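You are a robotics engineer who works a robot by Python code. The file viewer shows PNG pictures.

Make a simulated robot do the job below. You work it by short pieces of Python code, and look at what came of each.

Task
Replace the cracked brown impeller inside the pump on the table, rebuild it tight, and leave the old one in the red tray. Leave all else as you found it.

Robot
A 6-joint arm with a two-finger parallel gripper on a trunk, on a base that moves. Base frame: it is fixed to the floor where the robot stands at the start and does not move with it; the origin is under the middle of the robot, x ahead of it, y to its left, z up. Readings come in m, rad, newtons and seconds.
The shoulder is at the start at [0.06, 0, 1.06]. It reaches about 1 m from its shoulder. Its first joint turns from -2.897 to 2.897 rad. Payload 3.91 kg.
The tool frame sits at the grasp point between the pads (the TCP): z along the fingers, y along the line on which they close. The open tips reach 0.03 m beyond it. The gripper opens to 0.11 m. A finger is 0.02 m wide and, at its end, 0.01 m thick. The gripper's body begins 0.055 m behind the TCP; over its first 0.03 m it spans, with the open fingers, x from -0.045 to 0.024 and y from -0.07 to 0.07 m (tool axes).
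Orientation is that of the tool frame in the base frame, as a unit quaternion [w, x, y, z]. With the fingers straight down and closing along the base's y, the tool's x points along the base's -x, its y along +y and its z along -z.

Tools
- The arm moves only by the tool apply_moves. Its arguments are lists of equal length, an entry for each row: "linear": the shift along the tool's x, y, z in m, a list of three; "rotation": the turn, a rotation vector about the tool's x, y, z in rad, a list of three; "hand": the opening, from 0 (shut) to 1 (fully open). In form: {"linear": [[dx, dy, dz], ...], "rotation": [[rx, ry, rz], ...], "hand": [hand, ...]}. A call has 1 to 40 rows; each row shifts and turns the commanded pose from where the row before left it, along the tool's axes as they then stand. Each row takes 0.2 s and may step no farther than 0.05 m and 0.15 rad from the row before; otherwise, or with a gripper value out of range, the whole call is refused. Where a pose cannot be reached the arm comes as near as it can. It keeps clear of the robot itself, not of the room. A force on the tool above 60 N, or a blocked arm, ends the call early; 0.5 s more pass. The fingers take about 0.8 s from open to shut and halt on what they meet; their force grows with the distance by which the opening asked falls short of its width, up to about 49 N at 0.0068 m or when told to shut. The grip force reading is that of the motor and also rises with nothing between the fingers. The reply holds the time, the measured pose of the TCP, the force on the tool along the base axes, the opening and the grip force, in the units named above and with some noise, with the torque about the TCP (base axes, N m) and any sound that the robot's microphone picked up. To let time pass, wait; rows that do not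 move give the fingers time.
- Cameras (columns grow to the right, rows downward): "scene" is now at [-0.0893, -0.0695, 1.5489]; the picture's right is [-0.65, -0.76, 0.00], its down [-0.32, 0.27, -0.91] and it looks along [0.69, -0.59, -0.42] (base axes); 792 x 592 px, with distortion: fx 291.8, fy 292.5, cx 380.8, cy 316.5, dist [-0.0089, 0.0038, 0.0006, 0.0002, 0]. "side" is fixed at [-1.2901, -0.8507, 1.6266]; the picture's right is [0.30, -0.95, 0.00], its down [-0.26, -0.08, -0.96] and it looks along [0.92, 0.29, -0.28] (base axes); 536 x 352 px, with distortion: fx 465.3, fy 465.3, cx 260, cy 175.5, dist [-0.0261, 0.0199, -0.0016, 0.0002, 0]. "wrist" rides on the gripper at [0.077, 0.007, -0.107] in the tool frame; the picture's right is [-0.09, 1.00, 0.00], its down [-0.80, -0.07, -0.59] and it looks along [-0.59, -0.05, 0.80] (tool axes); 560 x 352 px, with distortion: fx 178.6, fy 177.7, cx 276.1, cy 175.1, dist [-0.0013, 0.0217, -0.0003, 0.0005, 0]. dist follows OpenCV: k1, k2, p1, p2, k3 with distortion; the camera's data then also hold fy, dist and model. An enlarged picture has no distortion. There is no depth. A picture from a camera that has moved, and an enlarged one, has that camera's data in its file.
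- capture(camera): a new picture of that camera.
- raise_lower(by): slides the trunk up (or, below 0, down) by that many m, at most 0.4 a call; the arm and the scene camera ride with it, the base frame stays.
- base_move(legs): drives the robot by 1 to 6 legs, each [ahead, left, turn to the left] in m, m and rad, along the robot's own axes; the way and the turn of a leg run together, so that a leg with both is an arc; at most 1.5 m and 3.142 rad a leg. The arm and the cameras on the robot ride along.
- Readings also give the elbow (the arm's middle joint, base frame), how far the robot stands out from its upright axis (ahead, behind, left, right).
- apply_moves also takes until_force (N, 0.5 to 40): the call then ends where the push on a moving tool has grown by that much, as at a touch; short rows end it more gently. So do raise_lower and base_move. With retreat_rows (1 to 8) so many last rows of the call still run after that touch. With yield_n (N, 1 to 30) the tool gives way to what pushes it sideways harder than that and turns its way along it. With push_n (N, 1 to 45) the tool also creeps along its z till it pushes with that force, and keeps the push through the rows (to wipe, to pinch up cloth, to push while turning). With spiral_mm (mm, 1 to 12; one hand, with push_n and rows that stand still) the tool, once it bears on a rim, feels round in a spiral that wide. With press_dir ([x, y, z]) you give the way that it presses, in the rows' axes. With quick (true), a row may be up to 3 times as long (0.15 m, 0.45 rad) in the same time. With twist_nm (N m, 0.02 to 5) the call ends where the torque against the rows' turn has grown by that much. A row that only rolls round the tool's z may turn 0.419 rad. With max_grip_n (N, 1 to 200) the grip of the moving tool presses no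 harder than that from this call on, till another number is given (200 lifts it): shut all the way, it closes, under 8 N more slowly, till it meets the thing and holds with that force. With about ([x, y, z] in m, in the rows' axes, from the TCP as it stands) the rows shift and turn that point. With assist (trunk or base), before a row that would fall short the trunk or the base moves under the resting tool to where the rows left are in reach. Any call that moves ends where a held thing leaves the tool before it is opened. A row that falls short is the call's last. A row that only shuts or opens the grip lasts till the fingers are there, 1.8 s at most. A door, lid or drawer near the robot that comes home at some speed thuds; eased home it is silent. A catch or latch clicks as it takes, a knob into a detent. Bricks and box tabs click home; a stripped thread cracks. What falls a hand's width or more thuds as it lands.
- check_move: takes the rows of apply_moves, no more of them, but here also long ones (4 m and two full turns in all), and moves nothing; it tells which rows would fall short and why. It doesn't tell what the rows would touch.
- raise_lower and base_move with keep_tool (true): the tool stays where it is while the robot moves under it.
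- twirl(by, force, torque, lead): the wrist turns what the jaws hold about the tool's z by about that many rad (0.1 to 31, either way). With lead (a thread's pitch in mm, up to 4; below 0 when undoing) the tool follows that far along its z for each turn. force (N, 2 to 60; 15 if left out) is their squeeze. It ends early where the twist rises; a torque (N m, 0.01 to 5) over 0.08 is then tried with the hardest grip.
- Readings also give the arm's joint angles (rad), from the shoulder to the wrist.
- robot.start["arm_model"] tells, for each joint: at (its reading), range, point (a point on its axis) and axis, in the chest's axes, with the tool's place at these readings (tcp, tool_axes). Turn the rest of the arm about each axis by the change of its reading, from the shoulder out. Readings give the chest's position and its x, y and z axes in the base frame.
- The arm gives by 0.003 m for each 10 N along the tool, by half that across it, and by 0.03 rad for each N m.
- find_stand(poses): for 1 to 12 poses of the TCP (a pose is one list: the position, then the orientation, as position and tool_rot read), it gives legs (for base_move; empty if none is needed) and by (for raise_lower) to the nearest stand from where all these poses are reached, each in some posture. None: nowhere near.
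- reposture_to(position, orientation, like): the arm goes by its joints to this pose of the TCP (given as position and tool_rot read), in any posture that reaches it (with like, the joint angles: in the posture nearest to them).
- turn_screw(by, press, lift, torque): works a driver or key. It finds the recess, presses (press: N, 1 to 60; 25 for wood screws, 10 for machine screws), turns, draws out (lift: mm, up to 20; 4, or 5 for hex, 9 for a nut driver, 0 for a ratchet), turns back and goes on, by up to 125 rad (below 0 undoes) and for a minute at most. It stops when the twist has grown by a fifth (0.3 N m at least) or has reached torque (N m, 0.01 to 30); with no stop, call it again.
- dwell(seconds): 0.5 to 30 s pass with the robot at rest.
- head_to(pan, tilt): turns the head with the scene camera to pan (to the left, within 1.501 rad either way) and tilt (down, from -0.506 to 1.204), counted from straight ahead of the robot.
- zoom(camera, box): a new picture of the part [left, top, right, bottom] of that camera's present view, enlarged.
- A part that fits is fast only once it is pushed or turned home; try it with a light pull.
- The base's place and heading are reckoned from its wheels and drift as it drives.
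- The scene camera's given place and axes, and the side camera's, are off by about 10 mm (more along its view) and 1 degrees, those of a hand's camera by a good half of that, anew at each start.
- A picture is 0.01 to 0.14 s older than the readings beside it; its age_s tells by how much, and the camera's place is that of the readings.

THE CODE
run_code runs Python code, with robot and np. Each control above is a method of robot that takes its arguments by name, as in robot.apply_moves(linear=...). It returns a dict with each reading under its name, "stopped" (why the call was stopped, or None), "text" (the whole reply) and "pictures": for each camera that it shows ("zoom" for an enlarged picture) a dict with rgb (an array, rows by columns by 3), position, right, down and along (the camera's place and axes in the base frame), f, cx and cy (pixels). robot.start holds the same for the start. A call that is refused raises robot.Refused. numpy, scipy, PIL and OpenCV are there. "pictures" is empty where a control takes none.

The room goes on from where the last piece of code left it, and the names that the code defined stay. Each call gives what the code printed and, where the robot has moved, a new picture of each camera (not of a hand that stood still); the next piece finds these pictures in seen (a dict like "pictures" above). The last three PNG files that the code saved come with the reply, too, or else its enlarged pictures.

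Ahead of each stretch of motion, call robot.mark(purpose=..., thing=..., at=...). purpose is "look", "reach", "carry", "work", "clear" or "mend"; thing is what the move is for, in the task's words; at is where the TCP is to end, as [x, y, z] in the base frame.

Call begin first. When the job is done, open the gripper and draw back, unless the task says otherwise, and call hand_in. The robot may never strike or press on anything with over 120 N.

Request:
begin()

```text
The code runs in /workdir/runs/start0.
time_s: 0.0
position: [0.4186, -0.0696, 1.1524]
tool_rot: [0.0, 0.0, 1.0, 0.0]
ft_force: [0.7, -0.3, 1.4]
wrist_torque: [-0.01, -0.04, -0.02]
grip_width: 0.11
grasp_force: 0.0
joint angles: [0.012, 0.164, 0.0, 1.648, 0.0, 1.33, -0.012]
elbow: [0.0777, -0.0001, 1.4907]
trunk travel left (down, up): [-0.475, 0.065]
robot x, y, heading: [-0.0014, 0.0011, 0.001]
stands out: [0.463, 0.28, 0.28, 0.28]
chest position: [0.0014, -0.0014, 1.0587]
chest axes: [[1.0, 0.0, -0.0004], [0.0, 1.0, 0.0001], [0.0004, -0.0001, 1.0]]
head pan, tilt: [-0.712, 0.429]
at 0 s; pictures: scene, wrist, side
```

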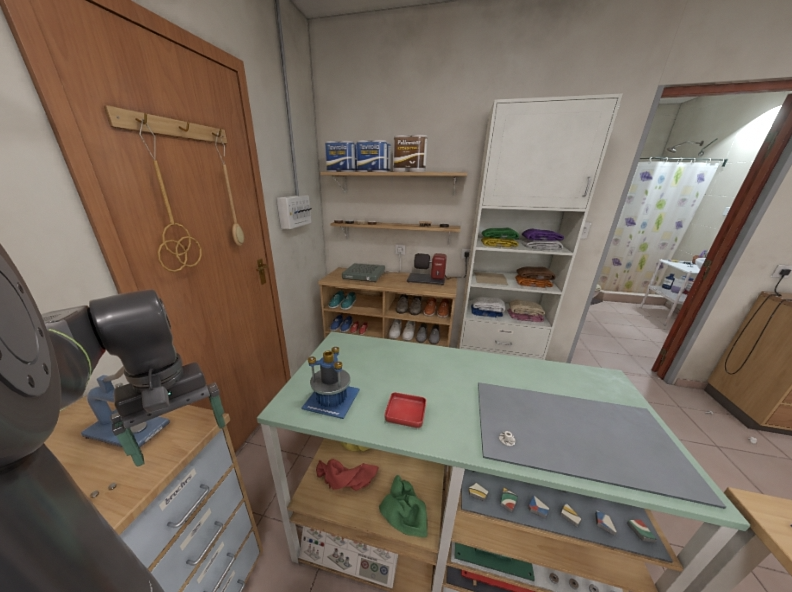

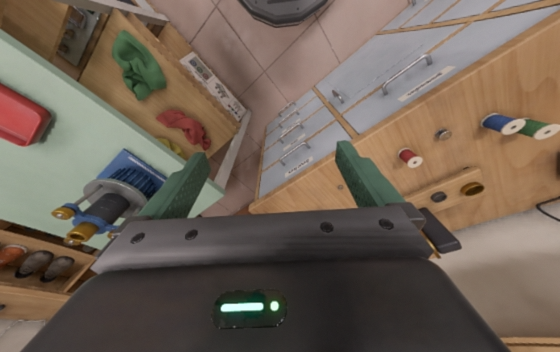

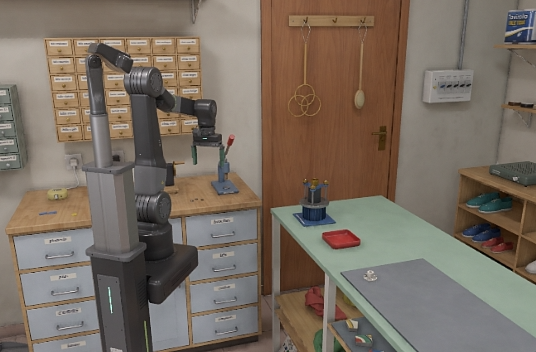

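```python
from PIL import Image
import json
print({k:v for k,v in robot.start.items() if k not in('pictures','text')})
def sv(p,name):
    Image.fromarray(np.asarray(p['rgb']).astype('uint8')).save(name)
z1=robot.zoom(camera='scene',box=[280,335,380,425]); sv(z1['pictures']['zoom'],'a.png')
print({k:v for k,v in z1['pictures']['zoom'].items() if k!='rgb'}, z1['pictures']['zoom']['rgb'].shape)
z2=robot.zoom(camera='side',box=[280,165,360,235]); sv(z2['pictures']['zoom'],'b.png')
z3=robot.zoom(camera='scene',box=[475,410,540,465]); sv(z3['pictures']['zoom'],'c.png')
```

```text
{'stopped': None, 'time_s': 0.0, 'position': [0.4186, -0.0696, 1.1524], 'tool_rot': [0.0, 0.0, 1.0, 0.0], 'ft_force': [0.7, -0.3, 1.4], 'wrist_torque': [-0.01, -0.04, -0.02], 'grip_width': 0.11, 'grasp_force': 0.0, 'joint angles': [0.012, 0.164, 0.0, 1.648, 0.0, 1.33, -0.012], 'elbow': [0.0777, -0.0001, 1.4907], 'trunk travel left (down, up)': [-0.475, 0.065], 'robot x, y, heading': [-0.0014, 0.0011, 0.001], 'stands out': [0.463, 0.28, 0.28, 0.28], 'chest position': [0.0014, -0.0014, 1.0587], 'chest axes': [[1.0, 0.0, -0.0004], [0.0, 1.0, 0.0001], [0.0004, -0.0001, 1.0]], 'head pan, tilt': [-0.712, 0.429], 'arm_model': {'at': [0.01222, 0.16441, 0.0, 1.64742, 0.0, 1.32977, -0.01222], 'range': [[-2.86234, 2.86234], [-1.46608, 2.05949], [0.0, 0.0], [0.03491, 2.6529], [-2.86234, 2.86234], [-2.00713, 2.00713], [-3.00197, 3.00197]], 'point': [[0.0597, 0.0001, -0.1799], [0.0596, 0.0001, 0.0001], [0.0807, -0.0001, 0.1274], [0.0805, -0.0001, 0.4325], [0.1805, -0.0013, 0.3565], [0.4174, -0.0693, 0.2982], [0.4174, -0.0693, 0.2282]], 'axis': [[0.0004, -0.0001, -1.0], [0.0122, 0.9999, -0.0001], [0.0, 0.0, 0.0], [0.0122, 0.9999, -0.0001], [0.9711, -0.0119, -0.2384], [0.0122, 0.9999, -0.0002], [0.0003, -0.0002, -1.0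]], 'slides': [False, False, False, False, False, False, False], 'tcp': [0.4175, -0.0693, 0.0932], 'tool_axes': [[-1.0, -0.0001, -0.0003], [-0.0001, 1.0, -0.0002], [0.0003, -0.0002, -1.0]]}}
{'position': array([-0.0893, -0.0695,  1.5489]), 'right': array([-6.541e-01, -7.564e-01,  1.000e-04]), 'down': array([-0.3152,  0.2724, -0.9091]), 'along': array([ 0.6876, -0.5946, -0.4166]), 'f': 1906.1, 'cx': 728.2, 'cy': -120.6, 'age_s': 0.048} (588, 792, 3)
at 0 s; pictures: a.png, b.png, c.png
```

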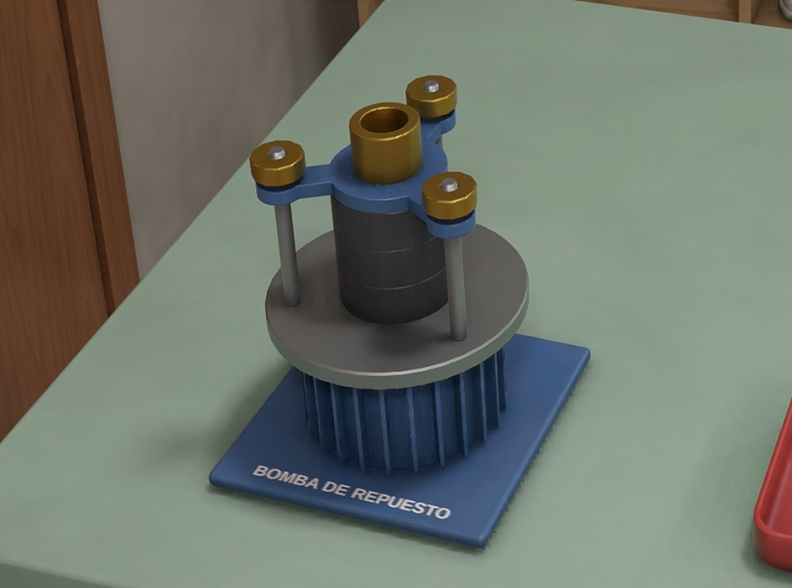

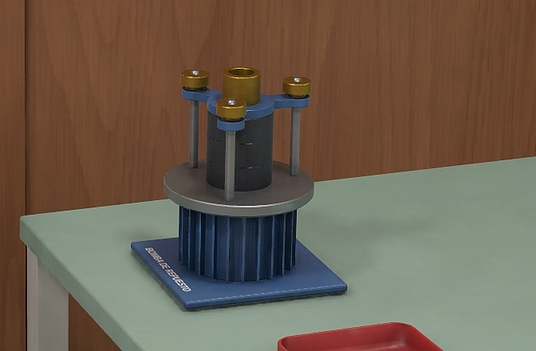

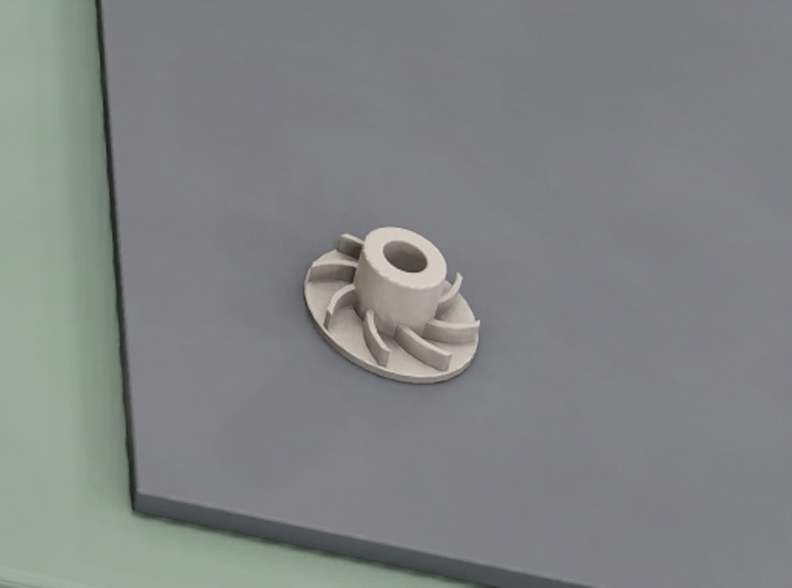

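```python
z=robot.zoom(camera='scene',box=[290,515,410,592]); sv(z['pictures']['zoom'],'a.png')
z=robot.zoom(camera='scene',box=[250,320,500,480]); sv(z['pictures']['zoom'],'b.png')
z=robot.zoom(camera='scene',box=[450,360,792,592]); sv(z['pictures']['zoom'],'c.png')
```

```text
at 0 s; pictures: a.png, b.png, c.png
```

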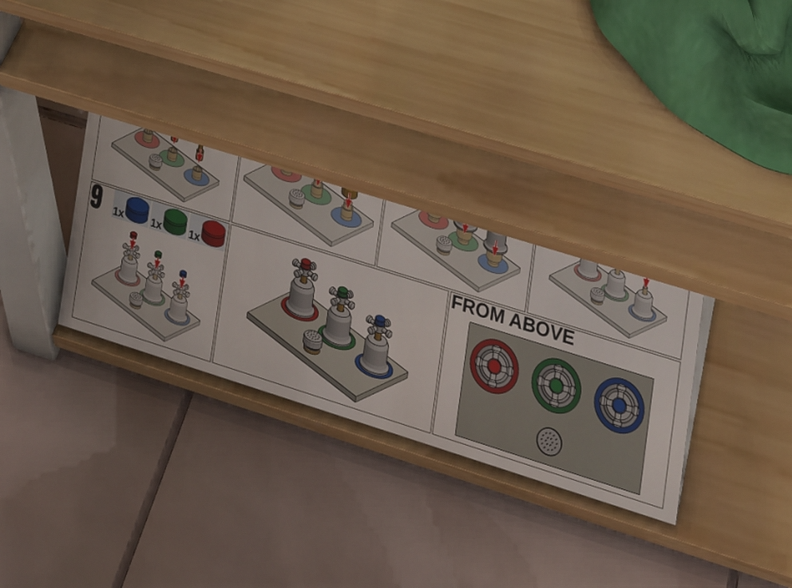

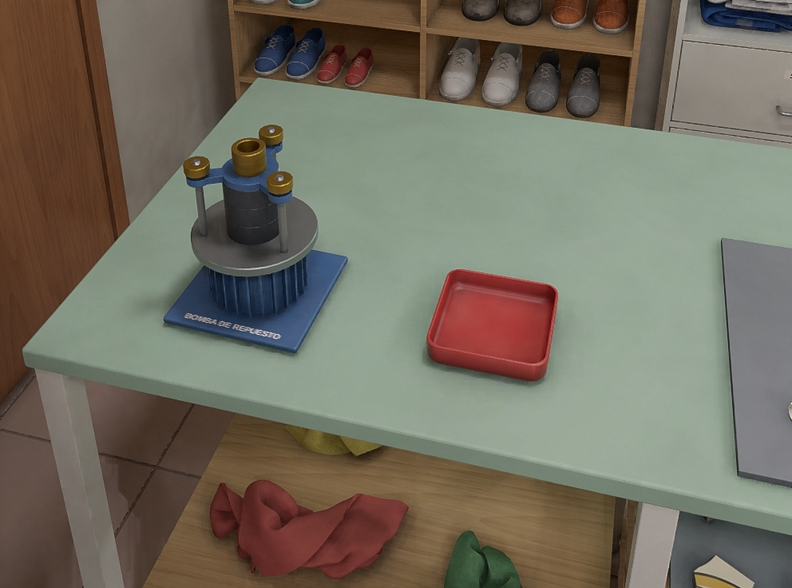

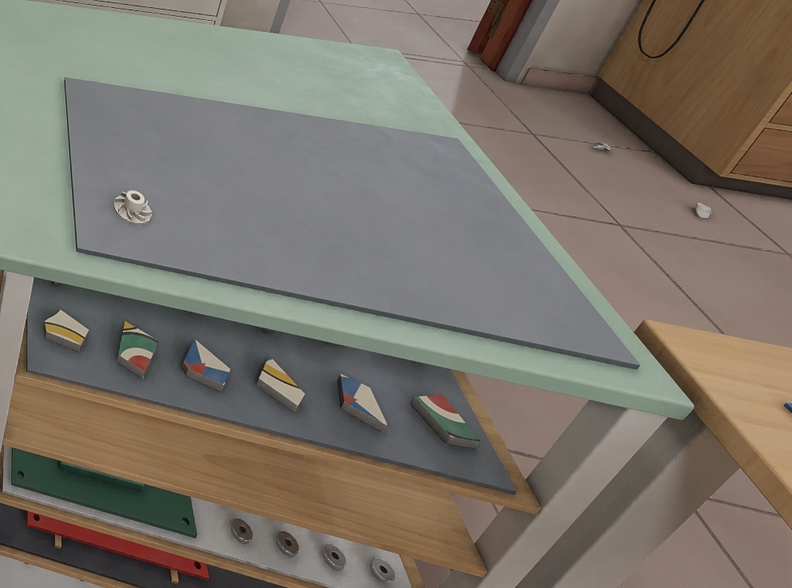

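```python
import cv2
from scipy.spatial.transform import Rotation as Rot
np.set_printoptions(precision=4,suppress=True,linewidth=150)
def ray(p,u,v):
    fx=p['f']; fy=p.get('fy',fx)
    if 'dist' in p and p['dist'] is not None:
        K=np.array([[fx,0,p['cx']],[0,fy,p['cy']],[0,0,1.]])
        x,y=cv2.undistortPoints(np.array([[[u,v]]],float),K,np.array(p['dist'],float))[0,0]
    else:
        x=(u-p['cx'])/fx; y=(v-p['cy'])/fy
    d=np.array(p['along'])+x*np.array(p['right'])+y*np.array(p['down'])
    return np.array(p['position'],float),d/np.linalg.norm(d)
def proj(p,X):
    X=np.atleast_2d(X)-np.array(p['position'])
    c=np.stack([X@np.array(p['right']),X@np.array(p['down']),X@np.array(p['along'])],1)
    fx=p['f']; fy=p.get('fy',fx)
    K=np.array([[fx,0,p['cx']],[0,fy,p['cy']],[0,0,1.]])
    d=np.array(p['dist'],float) if 'dist' in p else np.zeros(5)
    return cv2.projectPoints(c,np.zeros(3),np.zeros(3),K,d)[0][:,0]
def tri(rays):
    A=np.zeros((3,3));b=np.zeros(3)
    for o,d in rays:
        M=np.eye(3)-np.outer(d,d);A+=M;b+=M@o
    X=np.linalg.solve(A,b)
    return X,[float(np.linalg.norm(np.cross(X-o,d))) for o,d in rays]
def onz(p,u,v,z):
    o,d=ray(p,u,v); return o+d*(z-o[2])/d[2]
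S0=robot.start['pictures']
for k in S0: print(k,{a:b for a,b in S0[k].items() if a!='rgb'})
A=z1['pictures']['zoom'];B=z2['pictures']['zoom']
pts={'nutL':((277,152),(195,73)),'nutF':((449,183),(232,102)),'nutB':((431,85),(296,80)),'outlet':((385,120),(241,72)),'plateFR':((485,540),(187,303)),'plateFL':((209,476),(131,243)),'plateBR':((591,349),(347,287))}
for k,(a,b) in pts.items(): print(k,tri([ray(A,*a),ray(B,*b)]))
for k,(a,b) in {'tcorner':((258,417),(271,209)),'imp':((508,434),(370,271)),'tray':((406,408),(341,237)),'matc':((483,455),(341,272)),'matb':((478,383),(423,258))}.items(): print(k,tri([ray(S0['scene'],*a),ray(S0['side'],*b)]))
zw=robot.zoom(camera='wrist',box=[30,135,190,260]); sv(zw['pictures']['zoom'],'a.png')
```

```text
scene {'position': array([-0.0893, -0.0695,  1.5489]), 'right': array([-0.6541, -0.7564,  0.0001]), 'down': array([-0.3152,  0.2724, -0.9091]), 'along': array([ 0.6876, -0.5946, -0.4166]), 'f': 291.8, 'cx': 380.8, 'cy': 316.5, 'fy': 292.5, 'dist': array([-0.0089,  0.0038,  0.0006,  0.0002,  0.    ]), 'model': 'radial', 'age_s': 0.048}
wrist {'position': array([ 0.3406, -0.0621,  1.2599]), 'right': array([0.0879, 0.9961, 0.0013]), 'down': array([ 0.8011, -0.0714,  0.5943]), 'along': array([ 0.5921, -0.0512, -0.8043]), 'f': 178.6, 'cx': 276.1, 'cy': 175.1, 'fy': 177.7, 'dist': array([-0.0013,  0.0217, -0.0003,  0.0005,  0.    ]), 'model': 'radial', 'age_s': 0.028}
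side {'position': array([-1.2901, -0.8507,  1.6266]), 'right': array([ 0.2996, -0.9541,  0.    ]), 'down': array([-0.2639, -0.0829, -0.961 ]), 'along': array([ 0.9168,  0.2879, -0.2766]), 'f': 465.3, 'cx': 260.0, 'cy': 175.5, 'fy': 465.3, 'dist': array([-0.0261,  0.0199, -0.0016,  0.0002,  0.    ]), 'model': 'radial', 'age_s': 0.117}
nutL (array([ 0.6909, -0.4401,  1.0215]), [0.007105183157850541, 0.007105183157850622])
nutF (array([ 0.6078, -0.4901,  1.0232]), [0.007434164793647345, 0.00743416479364754])
nutB (array([ 0.6905, -0.5326,  1.0241]), [0.006042766315678322, 0.0060427663156781735])
outlet (array([ 0.6621, -0.4875,  1.0348]), [0.0070131470918606935, 0.007013147091860729])
plateFR (array([ 0.5511, -0.4639,  0.8535]), [0.01100788895904871, 0.011007888959048799])
plateFL (array([ 0.6878, -0.3814,  0.8502]), [0.01083501238117099, 0.01083501238117092])
plateBR (array([ 0.6336, -0.5921,  0.8537]), [0.008472947851394401, 0.008472947851394267])
tcorner (array([ 0.76  , -0.2555,  0.8347]), [0.010194596075143392, 0.010194596075142937])
imp (array([ 0.1512, -0.7758,  0.8843]), [0.01032167686785078, 0.01032167686785081])
tray (array([ 0.4375, -0.6395,  0.8694]), [0.011232770580431766, 0.011232770580431907])
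matc (array([ 0.1693, -0.6779,  0.857 ]), [0.009980236318973086, 0.009980236318973115])
matb (array([ 0.359 , -0.9519,  0.8596]), [0.009759175536513478, 0.00975917553651333])
at 0 s; pictures: a.png
```

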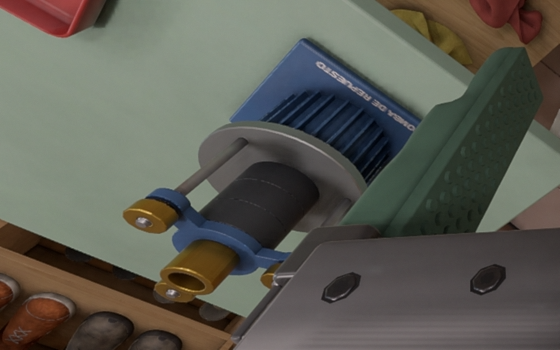

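```python
print('cab corner',tri([ray(S0['scene'],228,417),ray(S0['side'],262,200),ray(S0['wrist'],250,207)]))
zc=0.88
for uv in [(228,417),(120,530)]: print(onz(S0['scene'],*uv,zc))
for uv in [(250,207),(400,115),(560,18)]: print('w',onz(S0['wrist'],*uv,zc))
for uv in [(258,417),(450,461),(748,525),(331,333),(620,371)]: print('table',onz(S0['scene'],*uv,0.845))
for uv in [(385,420),(421,426),(426,398),(392,392)]: print('tray',onz(S0['scene'],*uv,0.87))
def qdown(yaw):
    # tool down; yaw=0: tool x along -x base, y along +y
    R=Rot.from_euler('z',yaw)*Rot.from_quat([0,1,0,0])
    q=R.as_quat(); return [q[3],q[0],q[1],q[2]]
P=[[0.69,-0.53,1.15]+qdown(-0.7),[0.66,-0.49,0.97]+qdown(-0.7),[0.15,-0.78,0.88]+qdown(-1.3),[0.44,-0.64,0.9]+qdown(-1.0),[0.55,-0.78,0.88]+qdown(-1.0)]
print(robot.find_stand(poses=P)['text'])
```

```text
cab corner (array([ 0.7832, -0.187 ,  0.8583]), [0.0194088339856433, 0.026472699999550996, 0.018345735989550978])
[ 0.7565 -0.1645  0.88  ]
[0.5559 0.1062 0.88  ]
w [ 0.7343 -0.1762  0.88  ]
w [0.486  0.1873 0.88  ]
w [0.3694 0.3556 0.88  ]
table [ 0.7357 -0.245   0.845 ]
table [ 0.2165 -0.5891  0.845 ]
table [-0.3276 -0.9646  0.845 ]
table [ 1.0864 -0.7466  0.845 ]
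table [ 0.0195 -1.4698  0.845 ]
tray [ 0.4317 -0.5375  0.87  ]
tray [ 0.3406 -0.6047  0.87  ]
tray [ 0.4158 -0.7139  0.87  ]
tray [ 0.5165 -0.6463  0.87  ]
legs: [[0.225, -0.225, 0.0]]
by: 0.0
at 0 s; pictures: scene, wrist, side
```

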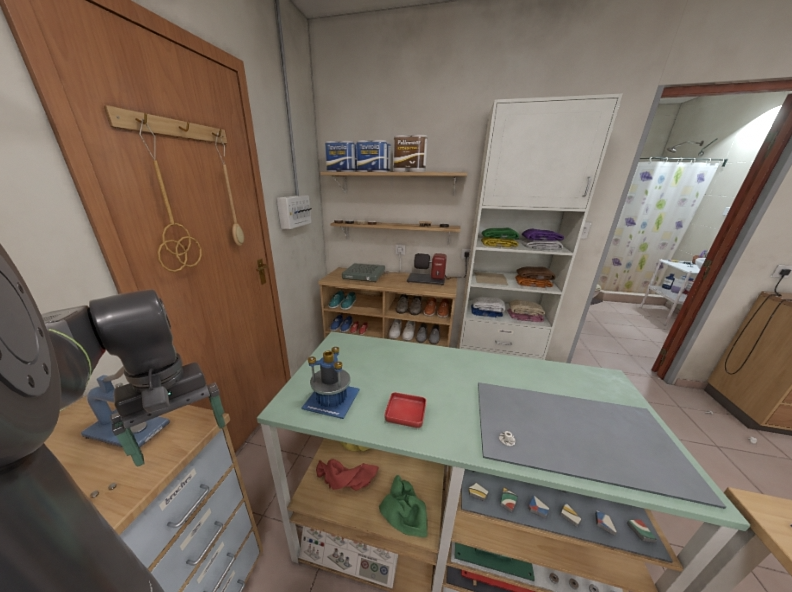

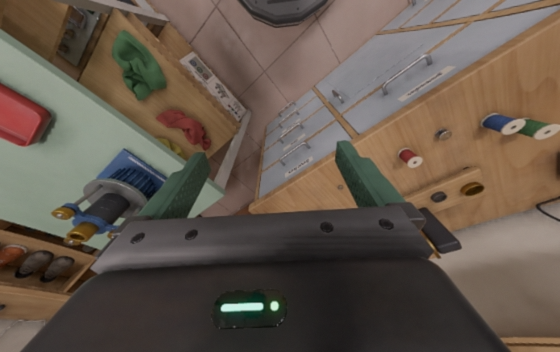

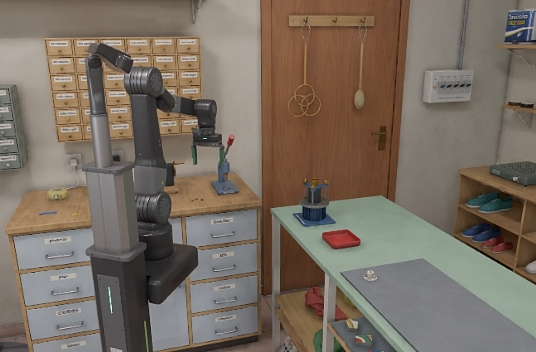

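```python
robot.mark(purpose='reach',thing='pump',at=[0.61,-0.28,1.152])
r=robot.base_move(legs=[[0.19,-0.21,0.0]])
print(r['text'])
```

```text
time_s: 2.3
position: [0.605, -0.2728, 1.1517]
tool_rot: [-0.001, 0.0, 1.0, 0.0]
ft_force: [-0.1, 0.2, 0.3]
wrist_torque: [-0.01, -0.02, -0.01]
grip_width: 0.11
grasp_force: 0.1
joint angles: [0.012, 0.166, 0.0, 1.646, 0.0, 1.33, -0.012]
elbow: [0.2677, -0.2036, 1.4926]
trunk travel left (down, up): [-0.475, 0.065]
robot x, y, heading: [0.1857, -0.2029, -0.001]
stands out: [0.464, 0.28, 0.28, 0.28]
chest position: [0.1858, -0.2031, 1.0601]
chest axes: [[1.0, 0.0007, -0.0004], [-0.0007, 1.0, 0.0002], [0.0004, -0.0002, 1.0]]
head pan, tilt: [-0.712, 0.429]
at 2 s; pictures: scene, wrist, side
```

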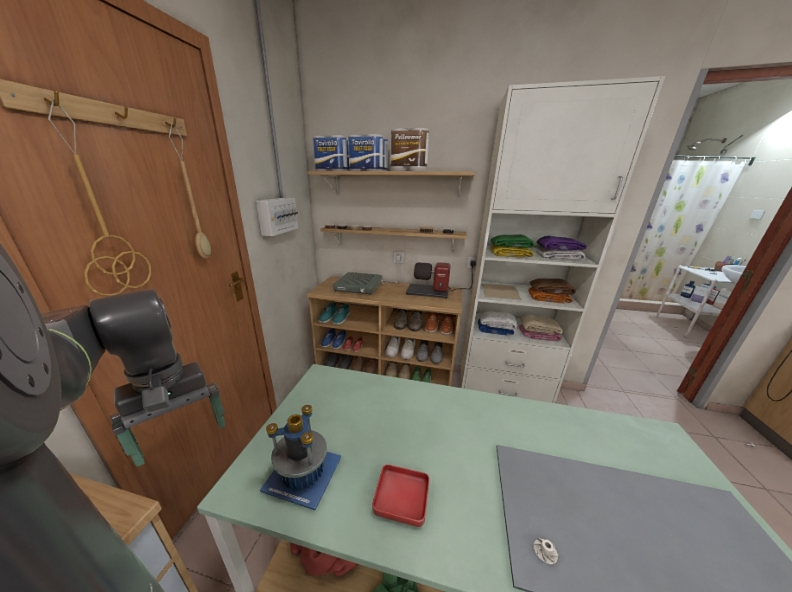

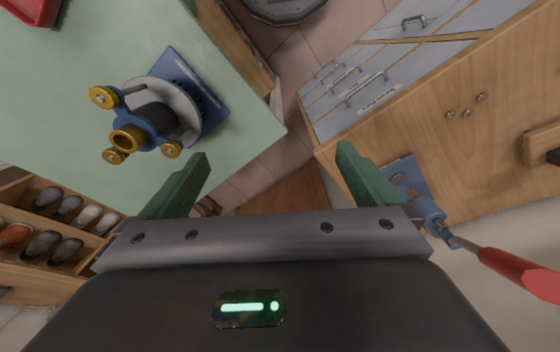

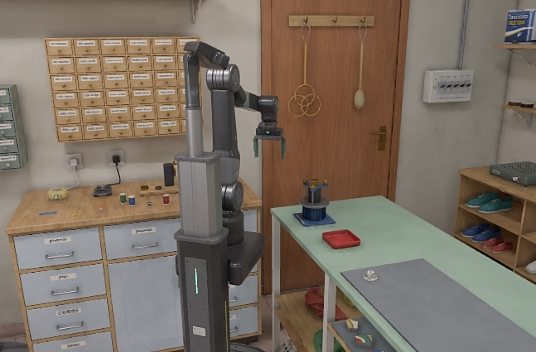

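```python
def Z(cam,box,name=None):
    rr=robot.zoom(camera=cam,box=[float(b) for b in box]); p=rr['pictures']['zoom']
    p['rr']={k:v for k,v in rr.items() if k!='pictures'}
    if name: sv(p,name)
    return p
s1=Z('scene',[235,398,367,497],'a.png')
w1=Z('wrist',[75,75,225,170],'b.png')
print(s1['rr'].keys())
print({k:v for k,v in w1.items() if k not in('rgb','rr')})
si=Z('scene',[505,520,593,586],'c.png')
```

```text
dict_keys(['stopped', 'text', '5.92 times; it has an f, cx and cy of its own'])
{'position': array([ 0.5274, -0.2642,  1.2598]), 'right': array([0.0868, 0.9962, 0.0001]), 'down': array([ 0.8036, -0.0701,  0.5911]), 'along': array([ 0.5889, -0.0512, -0.8066]), 'f': 655.3, 'cx': 732.3, 'cy': 367.9, 'age_s': 0.024}
at 2 s; pictures: a.png, b.png, c.png
```

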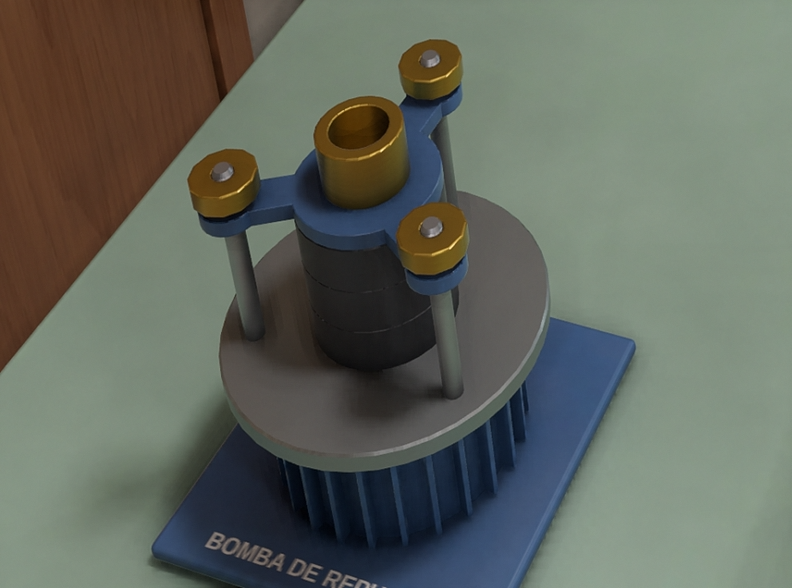

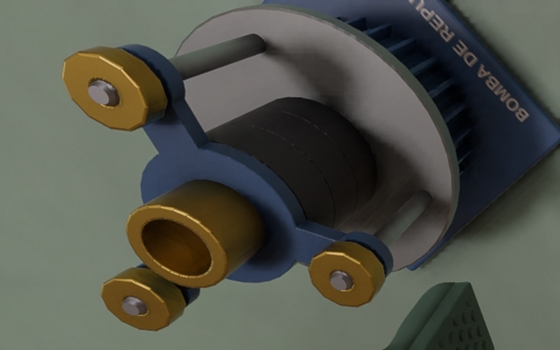

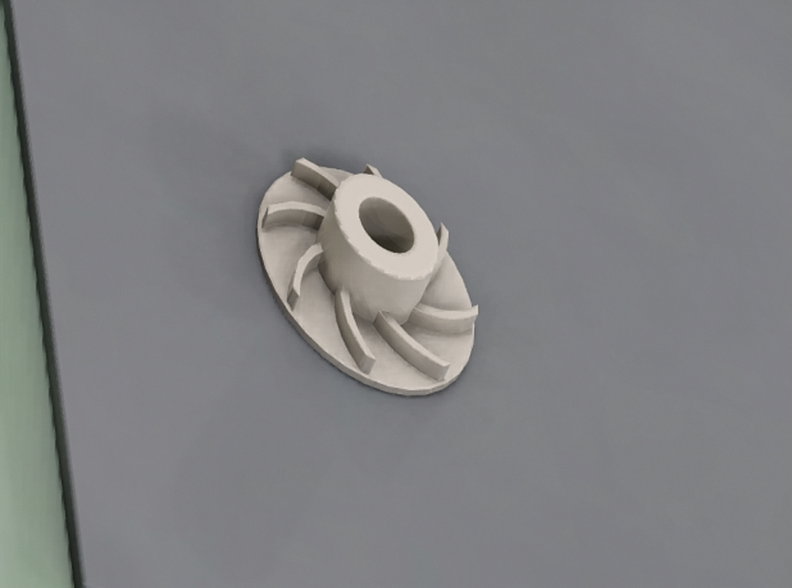

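```python
pts={'nutL':((222,170),(339,281)),'nutF':((431,225),(100,93)),'nutB':((430,57),(132,306)),'outlet':((359,127),(175,247)),'rodF':((453,393),(258,44)),'rodL':((253,335),(424,198))}
for k,(a,b) in pts.items(): print(k,tri([ray(s1,*a),ray(w1,*b)]))
fl=Z('wrist',[130,140,240,225],'a.png')
fr=Z('wrist',[310,130,420,215],'b.png')
fs=Z('scene',[100,370,240,475],'c.png')
def Rq(q): return Rot.from_quat([q[1],q[2],q[3],q[0]])
cur=r
R=Rq(r['tool_rot']);p=np.array(r['position'])
for y,im in((-0.055,fl),(0.055,fr)):
    X=p+R.apply([[0.01,y,0.03],[-0.01,y,0.03],[0.01,y*1.18,0.03],[0.01,y,0],[-0.01,y,0]])
    print(proj(im,X)); print(proj(fs,X))
print(R.inv().apply(fl['position']-p),R.inv().apply([fl['right'],fl['down'],fl['along']]))
```

```text
nutL (array([ 0.6243, -0.4084,  1.0583]), [0.0013437378532448606, 0.0013437378532445174])
nutF (array([ 0.5601, -0.4598,  1.0473]), [0.001991941395080829, 0.001991941395081053])
nutB (array([ 0.6335, -0.4978,  1.0506]), [0.0011402029959589333, 0.0011402029959589402])
outlet (array([ 0.6063, -0.455 ,  1.0619]), [0.0004352933749950883, 0.0004352933749951629])
rodF (array([ 0.5606, -0.4607,  0.9603]), [0.004082394734287522, 0.004082394734287743])
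rodL (array([ 0.6266, -0.41  ,  0.9724]), [0.004296671347084814, 0.00429667134708477])
[[378.5355  35.935 ]
 [405.5453 114.2978]
 [332.838   39.5683]
 [328.0158 115.7201]
 [363.8199 200.7787]]
[[740.4727 338.886 ]
 [723.2684 305.3755]
 [771.1173 324.3296]
 [721.0754 271.3566]
 [703.9665 238.7712]]
[[174.3373  35.0995]
 [163.4106 119.3022]
 [223.8906  31.1597]
 [224.0515 110.3398]
 [206.8857 202.9425]]
[[350.2427 524.2469]
 [341.5171 481.277 ]
 [309.9295 543.3959]
 [317.9468 452.2911]
 [309.9088 410.2535]]
[ 0.0778  0.0086 -0.1079] [[-0.0868  0.9962 -0.0003]
 [-0.8024 -0.0701 -0.5927]
 [-0.5905 -0.0512  0.8054]]
at 2 s; pictures: a.png, b.png, c.png
```

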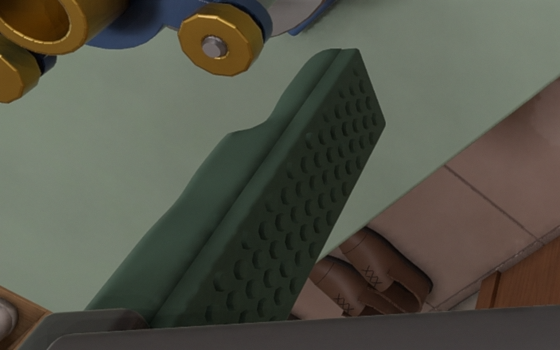

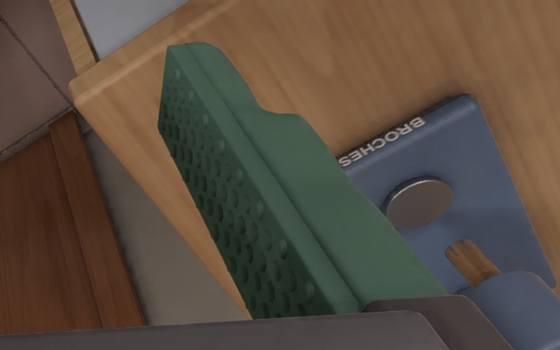

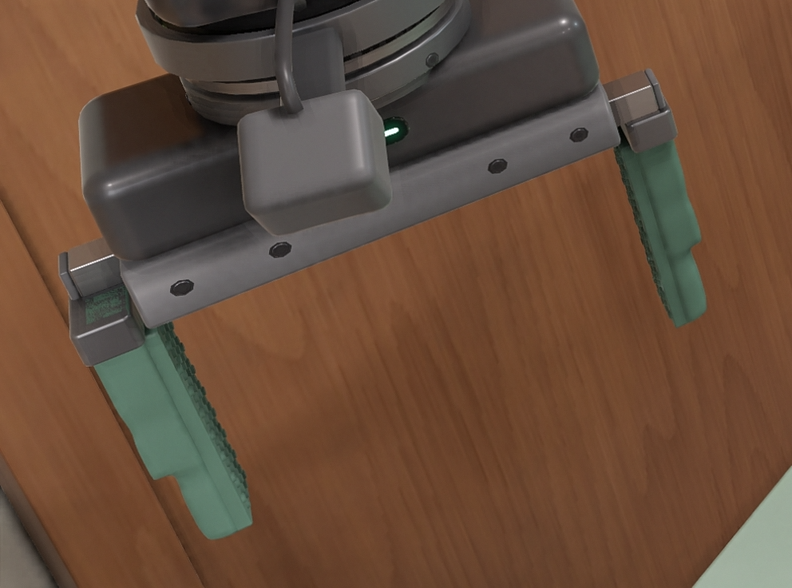

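```python
for i in range(6):
    c=robot.capture(camera='wrist'); pp=c['pictures']['wrist']
    print(list(c.keys()) if i==0 else '',pp['position'],pp['right'],pp['along'])
print(c['text'])
for i in range(3):
    c=robot.capture(camera='scene'); pp=c['pictures']['scene']
    print(pp['position'],pp['right'],pp['along'])
c=robot.check_move(linear=[[0,0,0.01]],rotation=[[0,0,0]],hand=[1]); print(c.keys(),c['text'])
print([a for a in dir(robot) if not a.startswith('_')])
```

```text
['stopped', 'text', 'taken', 'pictures'] [ 0.5274 -0.2642  1.2598] [0.0868 0.9962 0.0001] [ 0.5889 -0.0512 -0.8066]
 [ 0.5274 -0.2642  1.2598] [0.0868 0.9962 0.0001] [ 0.5889 -0.0512 -0.8066]
 [ 0.5274 -0.2642  1.2598] [0.0868 0.9962 0.0001] [ 0.5889 -0.0512 -0.8066]
 [ 0.5274 -0.2642  1.2598] [0.0868 0.9962 0.0001] [ 0.5889 -0.0512 -0.8066]
 [ 0.5274 -0.2642  1.2598] [0.0868 0.9962 0.0001] [ 0.5889 -0.0512 -0.8066]
 [ 0.5274 -0.2642  1.2598] [0.0868 0.9962 0.0001] [ 0.5889 -0.0512 -0.8066]
taken
[ 0.0969 -0.2733  1.5489] [-0.6535 -0.7569  0.0002] [ 0.688  -0.5941 -0.4167]
[ 0.0969 -0.2733  1.5489] [-0.6535 -0.7569  0.0002] [ 0.688  -0.5941 -0.4167]
[ 0.0969 -0.2733  1.5489] [-0.6535 -0.7569  0.0002] [ 0.688  -0.5941 -0.4167]
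dict_keys(['stopped', 'text', 'every row is in reach', 'pictures']) every row is in reach
['Refused', 'start']
at 2 s; pictures: scene, wrist, side
```

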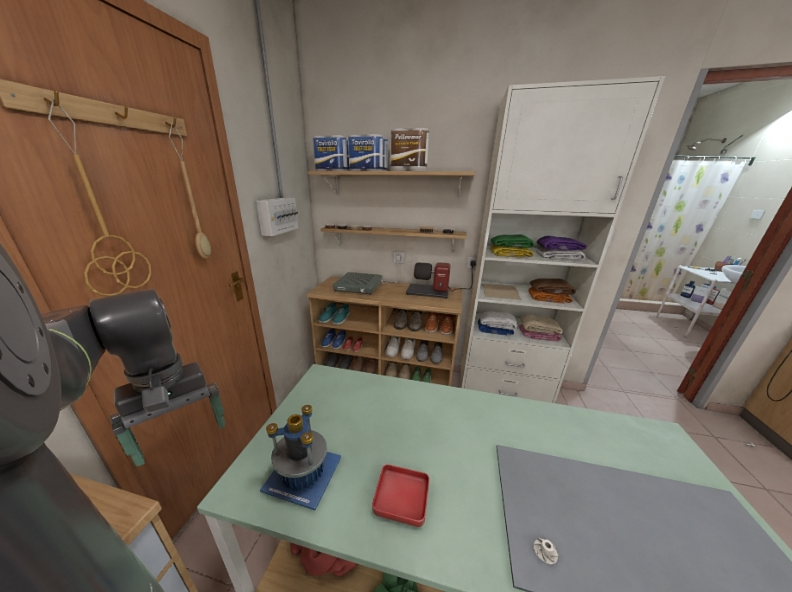

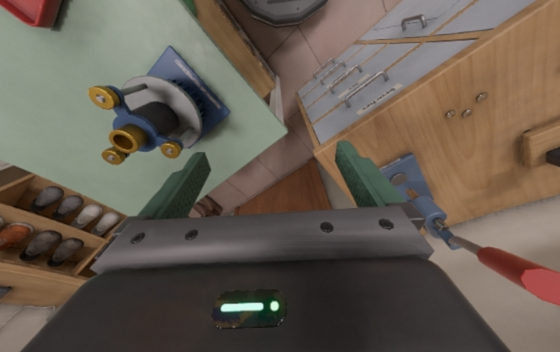

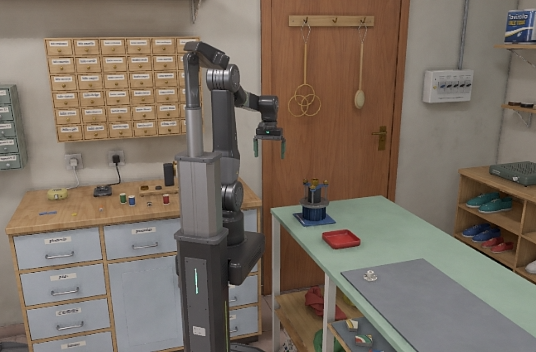

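```python
from scipy.optimize import least_squares
def camT(p):
    M=np.array([p['right'],p['down'],p['along']],float).T
    return Rot.from_matrix(M),np.array(p['position'],float)
# nominal mount in the tool frame
Rc,tc=camT(S0['wrist']); Rt0=Rq(robot.start['tool_rot'])
Rc1,tc1=camT(w1); Rt1=Rq(r['tool_rot'])
RM=Rot.concatenate([Rt0.inv()*Rc,Rt1.inv()*Rc1]).mean(); tM=np.array([0.077,0.007,-0.107])
print((Rt0.inv()*Rc*RM.inv()).as_rotvec())
def toolpose(p):
    Rc,tc=camT(p); Rt=Rc*RM.inv(); return Rt,tc-Rt.apply(tM)
def norm_uv(p,u,v):
    o,d=ray(p,u,v); Rc,_=camT(p); c=Rc.inv().apply(d); return c[:2]/c[2]
OBS=[]   # cam, station, picture, point, xy, sigma
def ob(cam,st,p,name,u,v,s=1.5): OBS.append(dict(cam=cam,st=st,T=camT(p),name=name,xy=norm_uv(p,u,v),s=s/p['f'],f=p['f']))
TOOLPT={'fLa':[0.01,-0.055,0.03],'fLb':[-0.01,-0.055,0.03],'fRa':[0.01,0.055,0.03],'fRb':[-0.01,0.055,0.03]}
POSE={}  # station -> tool pose
POSE[1]=toolpose(w1); POSE[0]=toolpose(S0['wrist'])
for k,(a,b) in pts.items(): ob('scene',1,s1,k,*a,s=1.5 if 'rod' not in k else 3); ob('wrist',1,w1,k,*b,s=1.5 if 'rod' not in k else 3)
for k,(a,b) in {'nutL':((277,152),(195,73)),'nutF':((449,183),(232,102)),'nutB':((431,85),(296,80)),'outlet':((385,120),(241,72))}.items():
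    ob('scene',0,A,k,*a); 
ZW=zw['pictures']['zoom']
ob('wrist',0,ZW,'nutF',143,224);ob('wrist',0,ZW,'nutB',171,294);ob('wrist',0,ZW,'outlet',187,281)
ob('wrist',1,fl,'fLa',358,49,3);ob('wrist',1,fl,'fLb',385,124,3);ob('wrist',1,fr,'fRa',167,46,3);ob('wrist',1,fr,'fRb',159,125,3)
ob('scene',1,fs,'fRa',252,525,4);ob('scene',1,fs,'fLa',676,326,4)
PT={'nutL':[0.65,-0.42,1.03],'nutF':[0.58,-0.48,1.03],'nutB':[0.66,-0.51,1.03],'outlet':[0.63,-0.47,1.04],'rodF':[0.58,-0.48,0.94],'rodL':[0.65,-0.42,0.94]}
def cons(P):
    c=[]
    n=[P[k] for k in('nutL','nutF','nutB')]
    c+=[(n[0][2]-n[1][2])/3e-4,(n[0][2]-n[2][2])/3e-4]
    d=[np.linalg.norm(n[i]-n[(i+1)%3]) for i in range(3)]
    c+=[(d[0]-d[1])/3e-4,(d[0]-d[2])/3e-4]
    c+=list((np.mean(n,0)-P['outlet'])[:2]/6e-4)
    c+=list((P['rodF']-P['nutF'])[:2]/3e-4)+list((P['rodL']-P['nutL'])[:2]/3e-4)+[(P['rodF'][2]-P['rodL'][2])/3e-4]
    return c
ERR={'wrist':np.zeros(6),'scene':np.zeros(6)}
def BA(verbose=True):
    global ERR,STN
    names=list(PT); sts=sorted(POSE)
    x0=np.concatenate([ERR['wrist'],ERR['scene'],np.zeros(3),np.zeros(6*len(sts))]+[PT[n] for n in names])
    def unpack(x):
        e={'wrist':x[:6],'scene':x[6:12]}; od=x[12:15]
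        sn={s:x[15+6*i:21+6*i] for i,s in enumerate(sts)}
        P={n:x[15+6*len(sts)+3*i:18+6*len(sts)+3*i] for i,n in enumerate(names)}
        return e,od,sn,P
    def res(x,full=False):
        e,od,sn,P=unpack(x); out=[]
        eR={k:Rot.from_rotvec(v[:3]).as_matrix() for k,v in e.items()}
        sR={k:Rot.from_rotvec(v[:3]).as_matrix() for k,v in sn.items()}
        for o in OBS:
            if 'M' not in o: o['M']=o['T'][0].as_matrix()
            st=o['st']; pt=POSE[st][1]
            if o['name'] in TOOLPT:
                X=POSE[st][0].apply(TOOLPT[o['name']])+pt
                if o['cam']=='scene': X=pt+sR[st]@(X-pt)+sn[st][3:]
            else:
                X=P[o['name']]
                if st==0: X=X+np.array([od[0]-od[2]*X[1],od[1]+od[2]*X[0],0])
                if o['cam']=='wrist': X=pt+sR[st].T@(X-pt-sn[st][3:])
            c=o['M'].T@(X-o['T'][1]); c=eR[o['cam']].T@(c-e[o['cam']][3:])
            out+=list((c[:2]/c[2]-o['xy'])/o['s'])
        out+=list(e['wrist'][:3]/0.01)+list(e['wrist'][3:]/0.006)+list(e['scene'][:3]/0.018)+list(e['scene'][3:]/[0.01,0.01,0.02])+list(od/[0.006,0.006,0.008])
        for s in sts: out+=list(sn[s][:3]/0.0015)+list(sn[s][3:]/0.0005)
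        return np.array(out+cons(P))
    sol=least_squares(res,x0,x_scale=1e-3,loss='soft_l1',f_scale=2)
    e,od,sn,P=unpack(sol.x); ERR={k:v.copy() for k,v in e.items()}; STN=sn
    cov=np.linalg.pinv(sol.jac.T@sol.jac); sd=np.sqrt(np.diag(cov)); es,_,_,Ps=unpack(sd)
    for n in names: PT[n]=P[n].copy()
    if verbose:
        print('cost',sol.cost,'n',len(sol.fun)); print(ERR,od); print('sd',es)
        for n in names: print(n,P[n],Ps[n])
        f=sol.fun
        for i,o in enumerate(OBS):
            if np.hypot(*f[2*i:2*i+2])>2.2: print('res',o['cam'],o['st'],o['name'],f[2*i:2*i+2]*o['s']*o['f'])
BA()
```

```text
[-0.0004 -0.001   0.0005]
cost 5.869049114752744 n 88
{'wrist': array([ 0.002 , -0.0016,  0.0024,  0.0045, -0.0026,  0.0028]), 'scene': array([-0.0097,  0.0068, -0.0073,  0.    ,  0.0079,  0.0274])} [ 0.0021 -0.0013 -0.0003]
sd {'wrist': array([0.0054, 0.0059, 0.0047, 0.0011, 0.0009, 0.0009]), 'scene': array([0.0054, 0.0069, 0.006 , 0.0049, 0.0046, 0.0052])}
nutL [ 0.6375 -0.425   1.0275] [0.002  0.002  0.0027]
nutF [ 0.5627 -0.4724  1.0276] [0.0017 0.0024 0.0027]
nutB [ 0.6411 -0.5135  1.0276] [0.0022 0.0029 0.0027]
outlet [ 0.6136 -0.4704  1.038 ] [0.0019 0.0025 0.0026]
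rodF [ 0.5627 -0.4724  0.9391] [0.0017 0.0025 0.0038]
rodL [ 0.6375 -0.425   0.9391] [0.0021 0.002  0.0038]
at 2 s; pictures: none, as the robot has not moved
```

```python
from scipy.interpolate import PchipInterpolator
def Rd(yaw): return Rot.from_euler('z',yaw)*Rot.from_quat([0,1,0,0])
def yawof(R):
    y=R.apply([0,1,0]); return np.arctan2(-y[0],y[1])
LAST=r; HAND=1.0; LOG=[]
def here():
    w=robot.capture(camera='wrist')['pictures']['wrist']
    R1,p1=toolpose(w)
    return R1,p1
def brief(r):
    print('t',r.get('time_s'),'pos',r.get('position'),'yaw %.3f'%yawof(Rq(r['tool_rot'])),'F',r.get('ft_force'),'T',r.get('wrist_torque'),'w',r.get('grip_width'),'gf',r.get('grasp_force'),'j',r.get('joint angles'),'stopped',r['stopped'])
    known=('time_s','position','tool_rot','ft_force','wrist_torque','grip_width','grasp_force','joint angles','elbow','trunk travel','robot x','stands out','chest ','head pan')
    for l in r['text'].split('\n'):
        if not l.startswith(known): print('   ',l)
def rows_from(R0,p0,poses):
    L=[];W=[]
    for R1,p1 in poses:
        L.append([float(a) for a in R0.inv().apply(p1-p0)]);W.append([float(a) for a in (R0.inv()*R1).as_rotvec()]);R0,p0=R1,p1
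    return L,W
def plan(way,yaw=None,hand=None,v=0.16,w=0.55,start=None,rnd=0.03,yawspan=(0,1),handspan=(0,1),nmin=2):
    R0,p0=start or here()
    P=[p0]+[np.array(a,float) for a in way]
    # polyline with rounded corners
    pts=[P[0]]
    for i in range(1,len(P)-1):
        a,b,c=P[i-1],P[i],P[i+1]; la=np.linalg.norm(b-a);lc=np.linalg.norm(c-b)
        ra=min(rnd,la*0.5);rc=min(rnd,lc*0.5)
        s=b+(a-b)/la*ra;e=b+(c-b)/lc*rc
        for t in np.linspace(0,1,12): pts.append((1-t)**2*s+2*t*(1-t)*b+t*t*e)
    pts.append(P[-1]);pts=np.array(pts)
    sl=np.r_[0,np.cumsum(np.linalg.norm(np.diff(pts,axis=0),axis=1)+1e-9)];Ltot=sl[-1]
    y0=yawof(R0); y1=y0 if yaw is None else yaw
    tilt0=(R0*Rd(y0).inv()).as_rotvec()
    ang=abs(y1-y0)/(yawspan[1]-yawspan[0])
    n=int(max(nmin,np.ceil(Ltot/(v*0.2)*1.25),np.ceil(ang/(w*0.2)*1.25)))
    while True:
        wt=np.minimum(1,np.minimum(np.arange(1,n+1),np.arange(n,0,-1))/3.0); s=np.cumsum(wt)/wt.sum()
        poses=[];H=[]
        h1=HAND if hand is None else hand
        for si in s:
            p=np.array([np.interp(si*Ltot,sl,pts[:,k]) for k in range(3)])
            fy=np.clip((si-yawspan[0])/(yawspan[1]-yawspan[0]),0,1); fh=np.clip((si-handspan[0])/(handspan[1]-handspan[0]),0,1)
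            poses.append((Rot.from_rotvec(tilt0*(1-si))*Rd(y0+(y1-y0)*fy),p)); H.append(float(HAND+(h1-HAND)*fh))
        L,W=rows_from(R0,p0,poses)
        if max(np.linalg.norm(L,axis=1))<0.049 and max(np.linalg.norm(W,axis=1))<0.147: break
        n+=1
    return L,W,H
def act(L,W,H,**kw):
    global LAST,HAND
    r=robot.apply_moves(linear=L,rotation=W,hand=H,**kw); LAST=r; HAND=H[-1]; LOG.append({k:v for k,v in r.items() if k!='pictures'}); brief(r); return r
def go(way,yaw=None,hand=None,opts={},**kw):
    L,W,H=plan(way,yaw,hand,**kw); return act(L,W,H,**opts)
tgt=[0.5627,-0.4724,1.105]
robot.mark(purpose='reach',thing='front thumb nut of the pump',at=tgt)
r=go([[0.567,-0.455,1.14],tgt],yaw=0.0,hand=0.042/0.11)
R2,p2=here(); print(p2,R2.as_quat(),r['tool_rot'])
w2=Z('wrist',[205,75,345,215],'a.png')
s2=Z('scene',[190,340,360,470],'b.png')
```

```text
t 5.2 pos [0.5639, -0.4741, 1.1063] yaw 0.002 F [0.3, -0.2, 0.2] T [0.0, 0.0, -0.03] w 0.0423 gf 0.1 j [0.548, 0.328, 0.0, 1.599, 0.0, 1.216, -0.55] stopped None
    joints allow a turn about the tool's z of: [3.491, -2.443]
[ 0.5632 -0.4733  1.106 ] [-0.0006  1.      0.0005  0.0005] [-0.001, -0.001, 1.0, 0.0]
at 5 s; pictures: scene, wrist, side, a.png, b.png
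```

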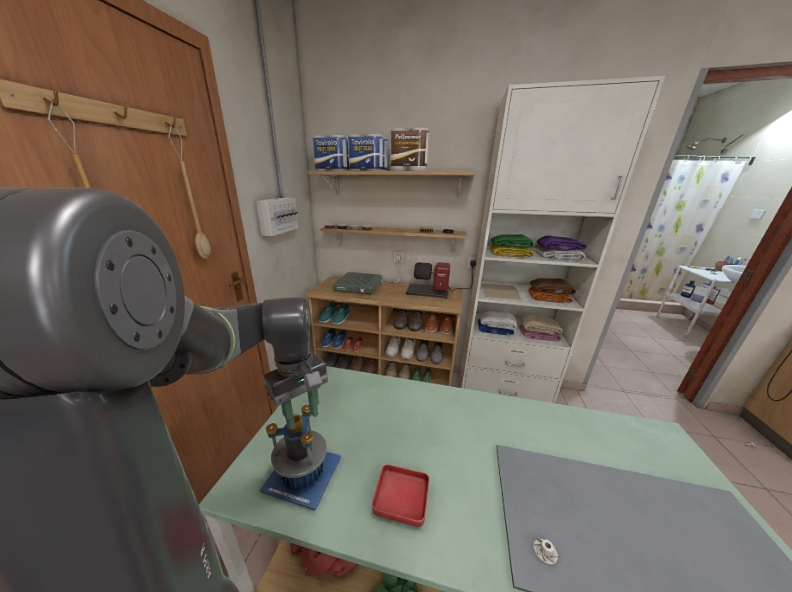

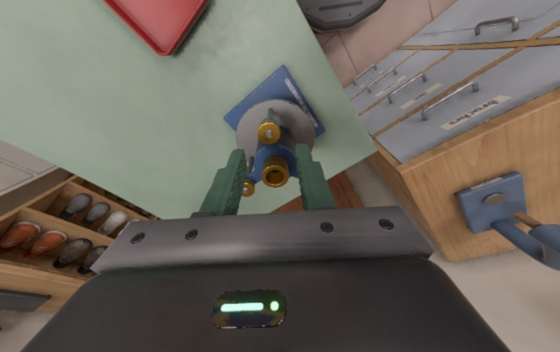

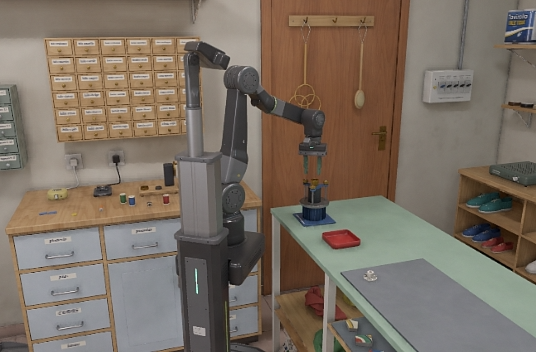

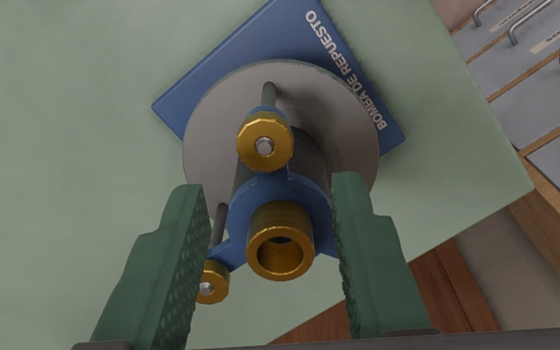

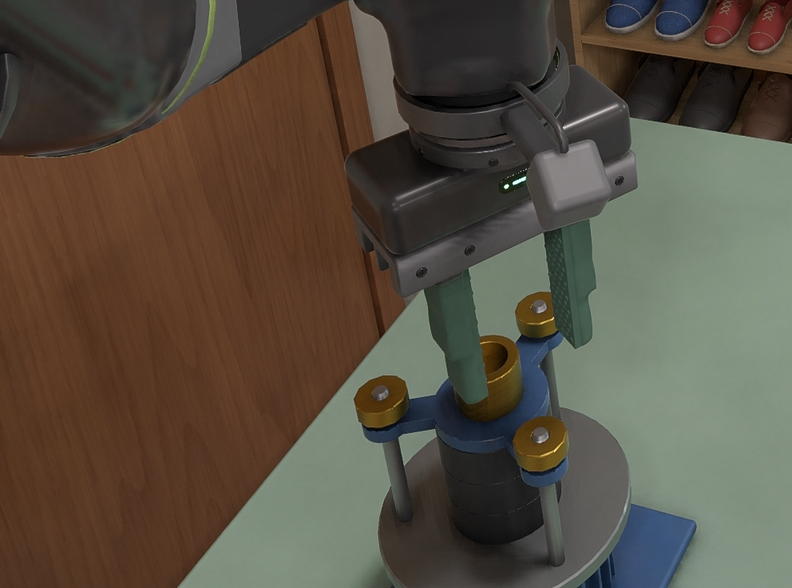

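```python
w2=Z('wrist',[222,115,316,200],'a.png')
s2=Z('scene',[240,385,372,484],'b.png')
d2=Z('side',[270,150,360,210],'c.png')
print(w2['f'],s2['f'])
```

```text
731.8 1728.1
at 5 s; pictures: a.png, b.png, c.png
```

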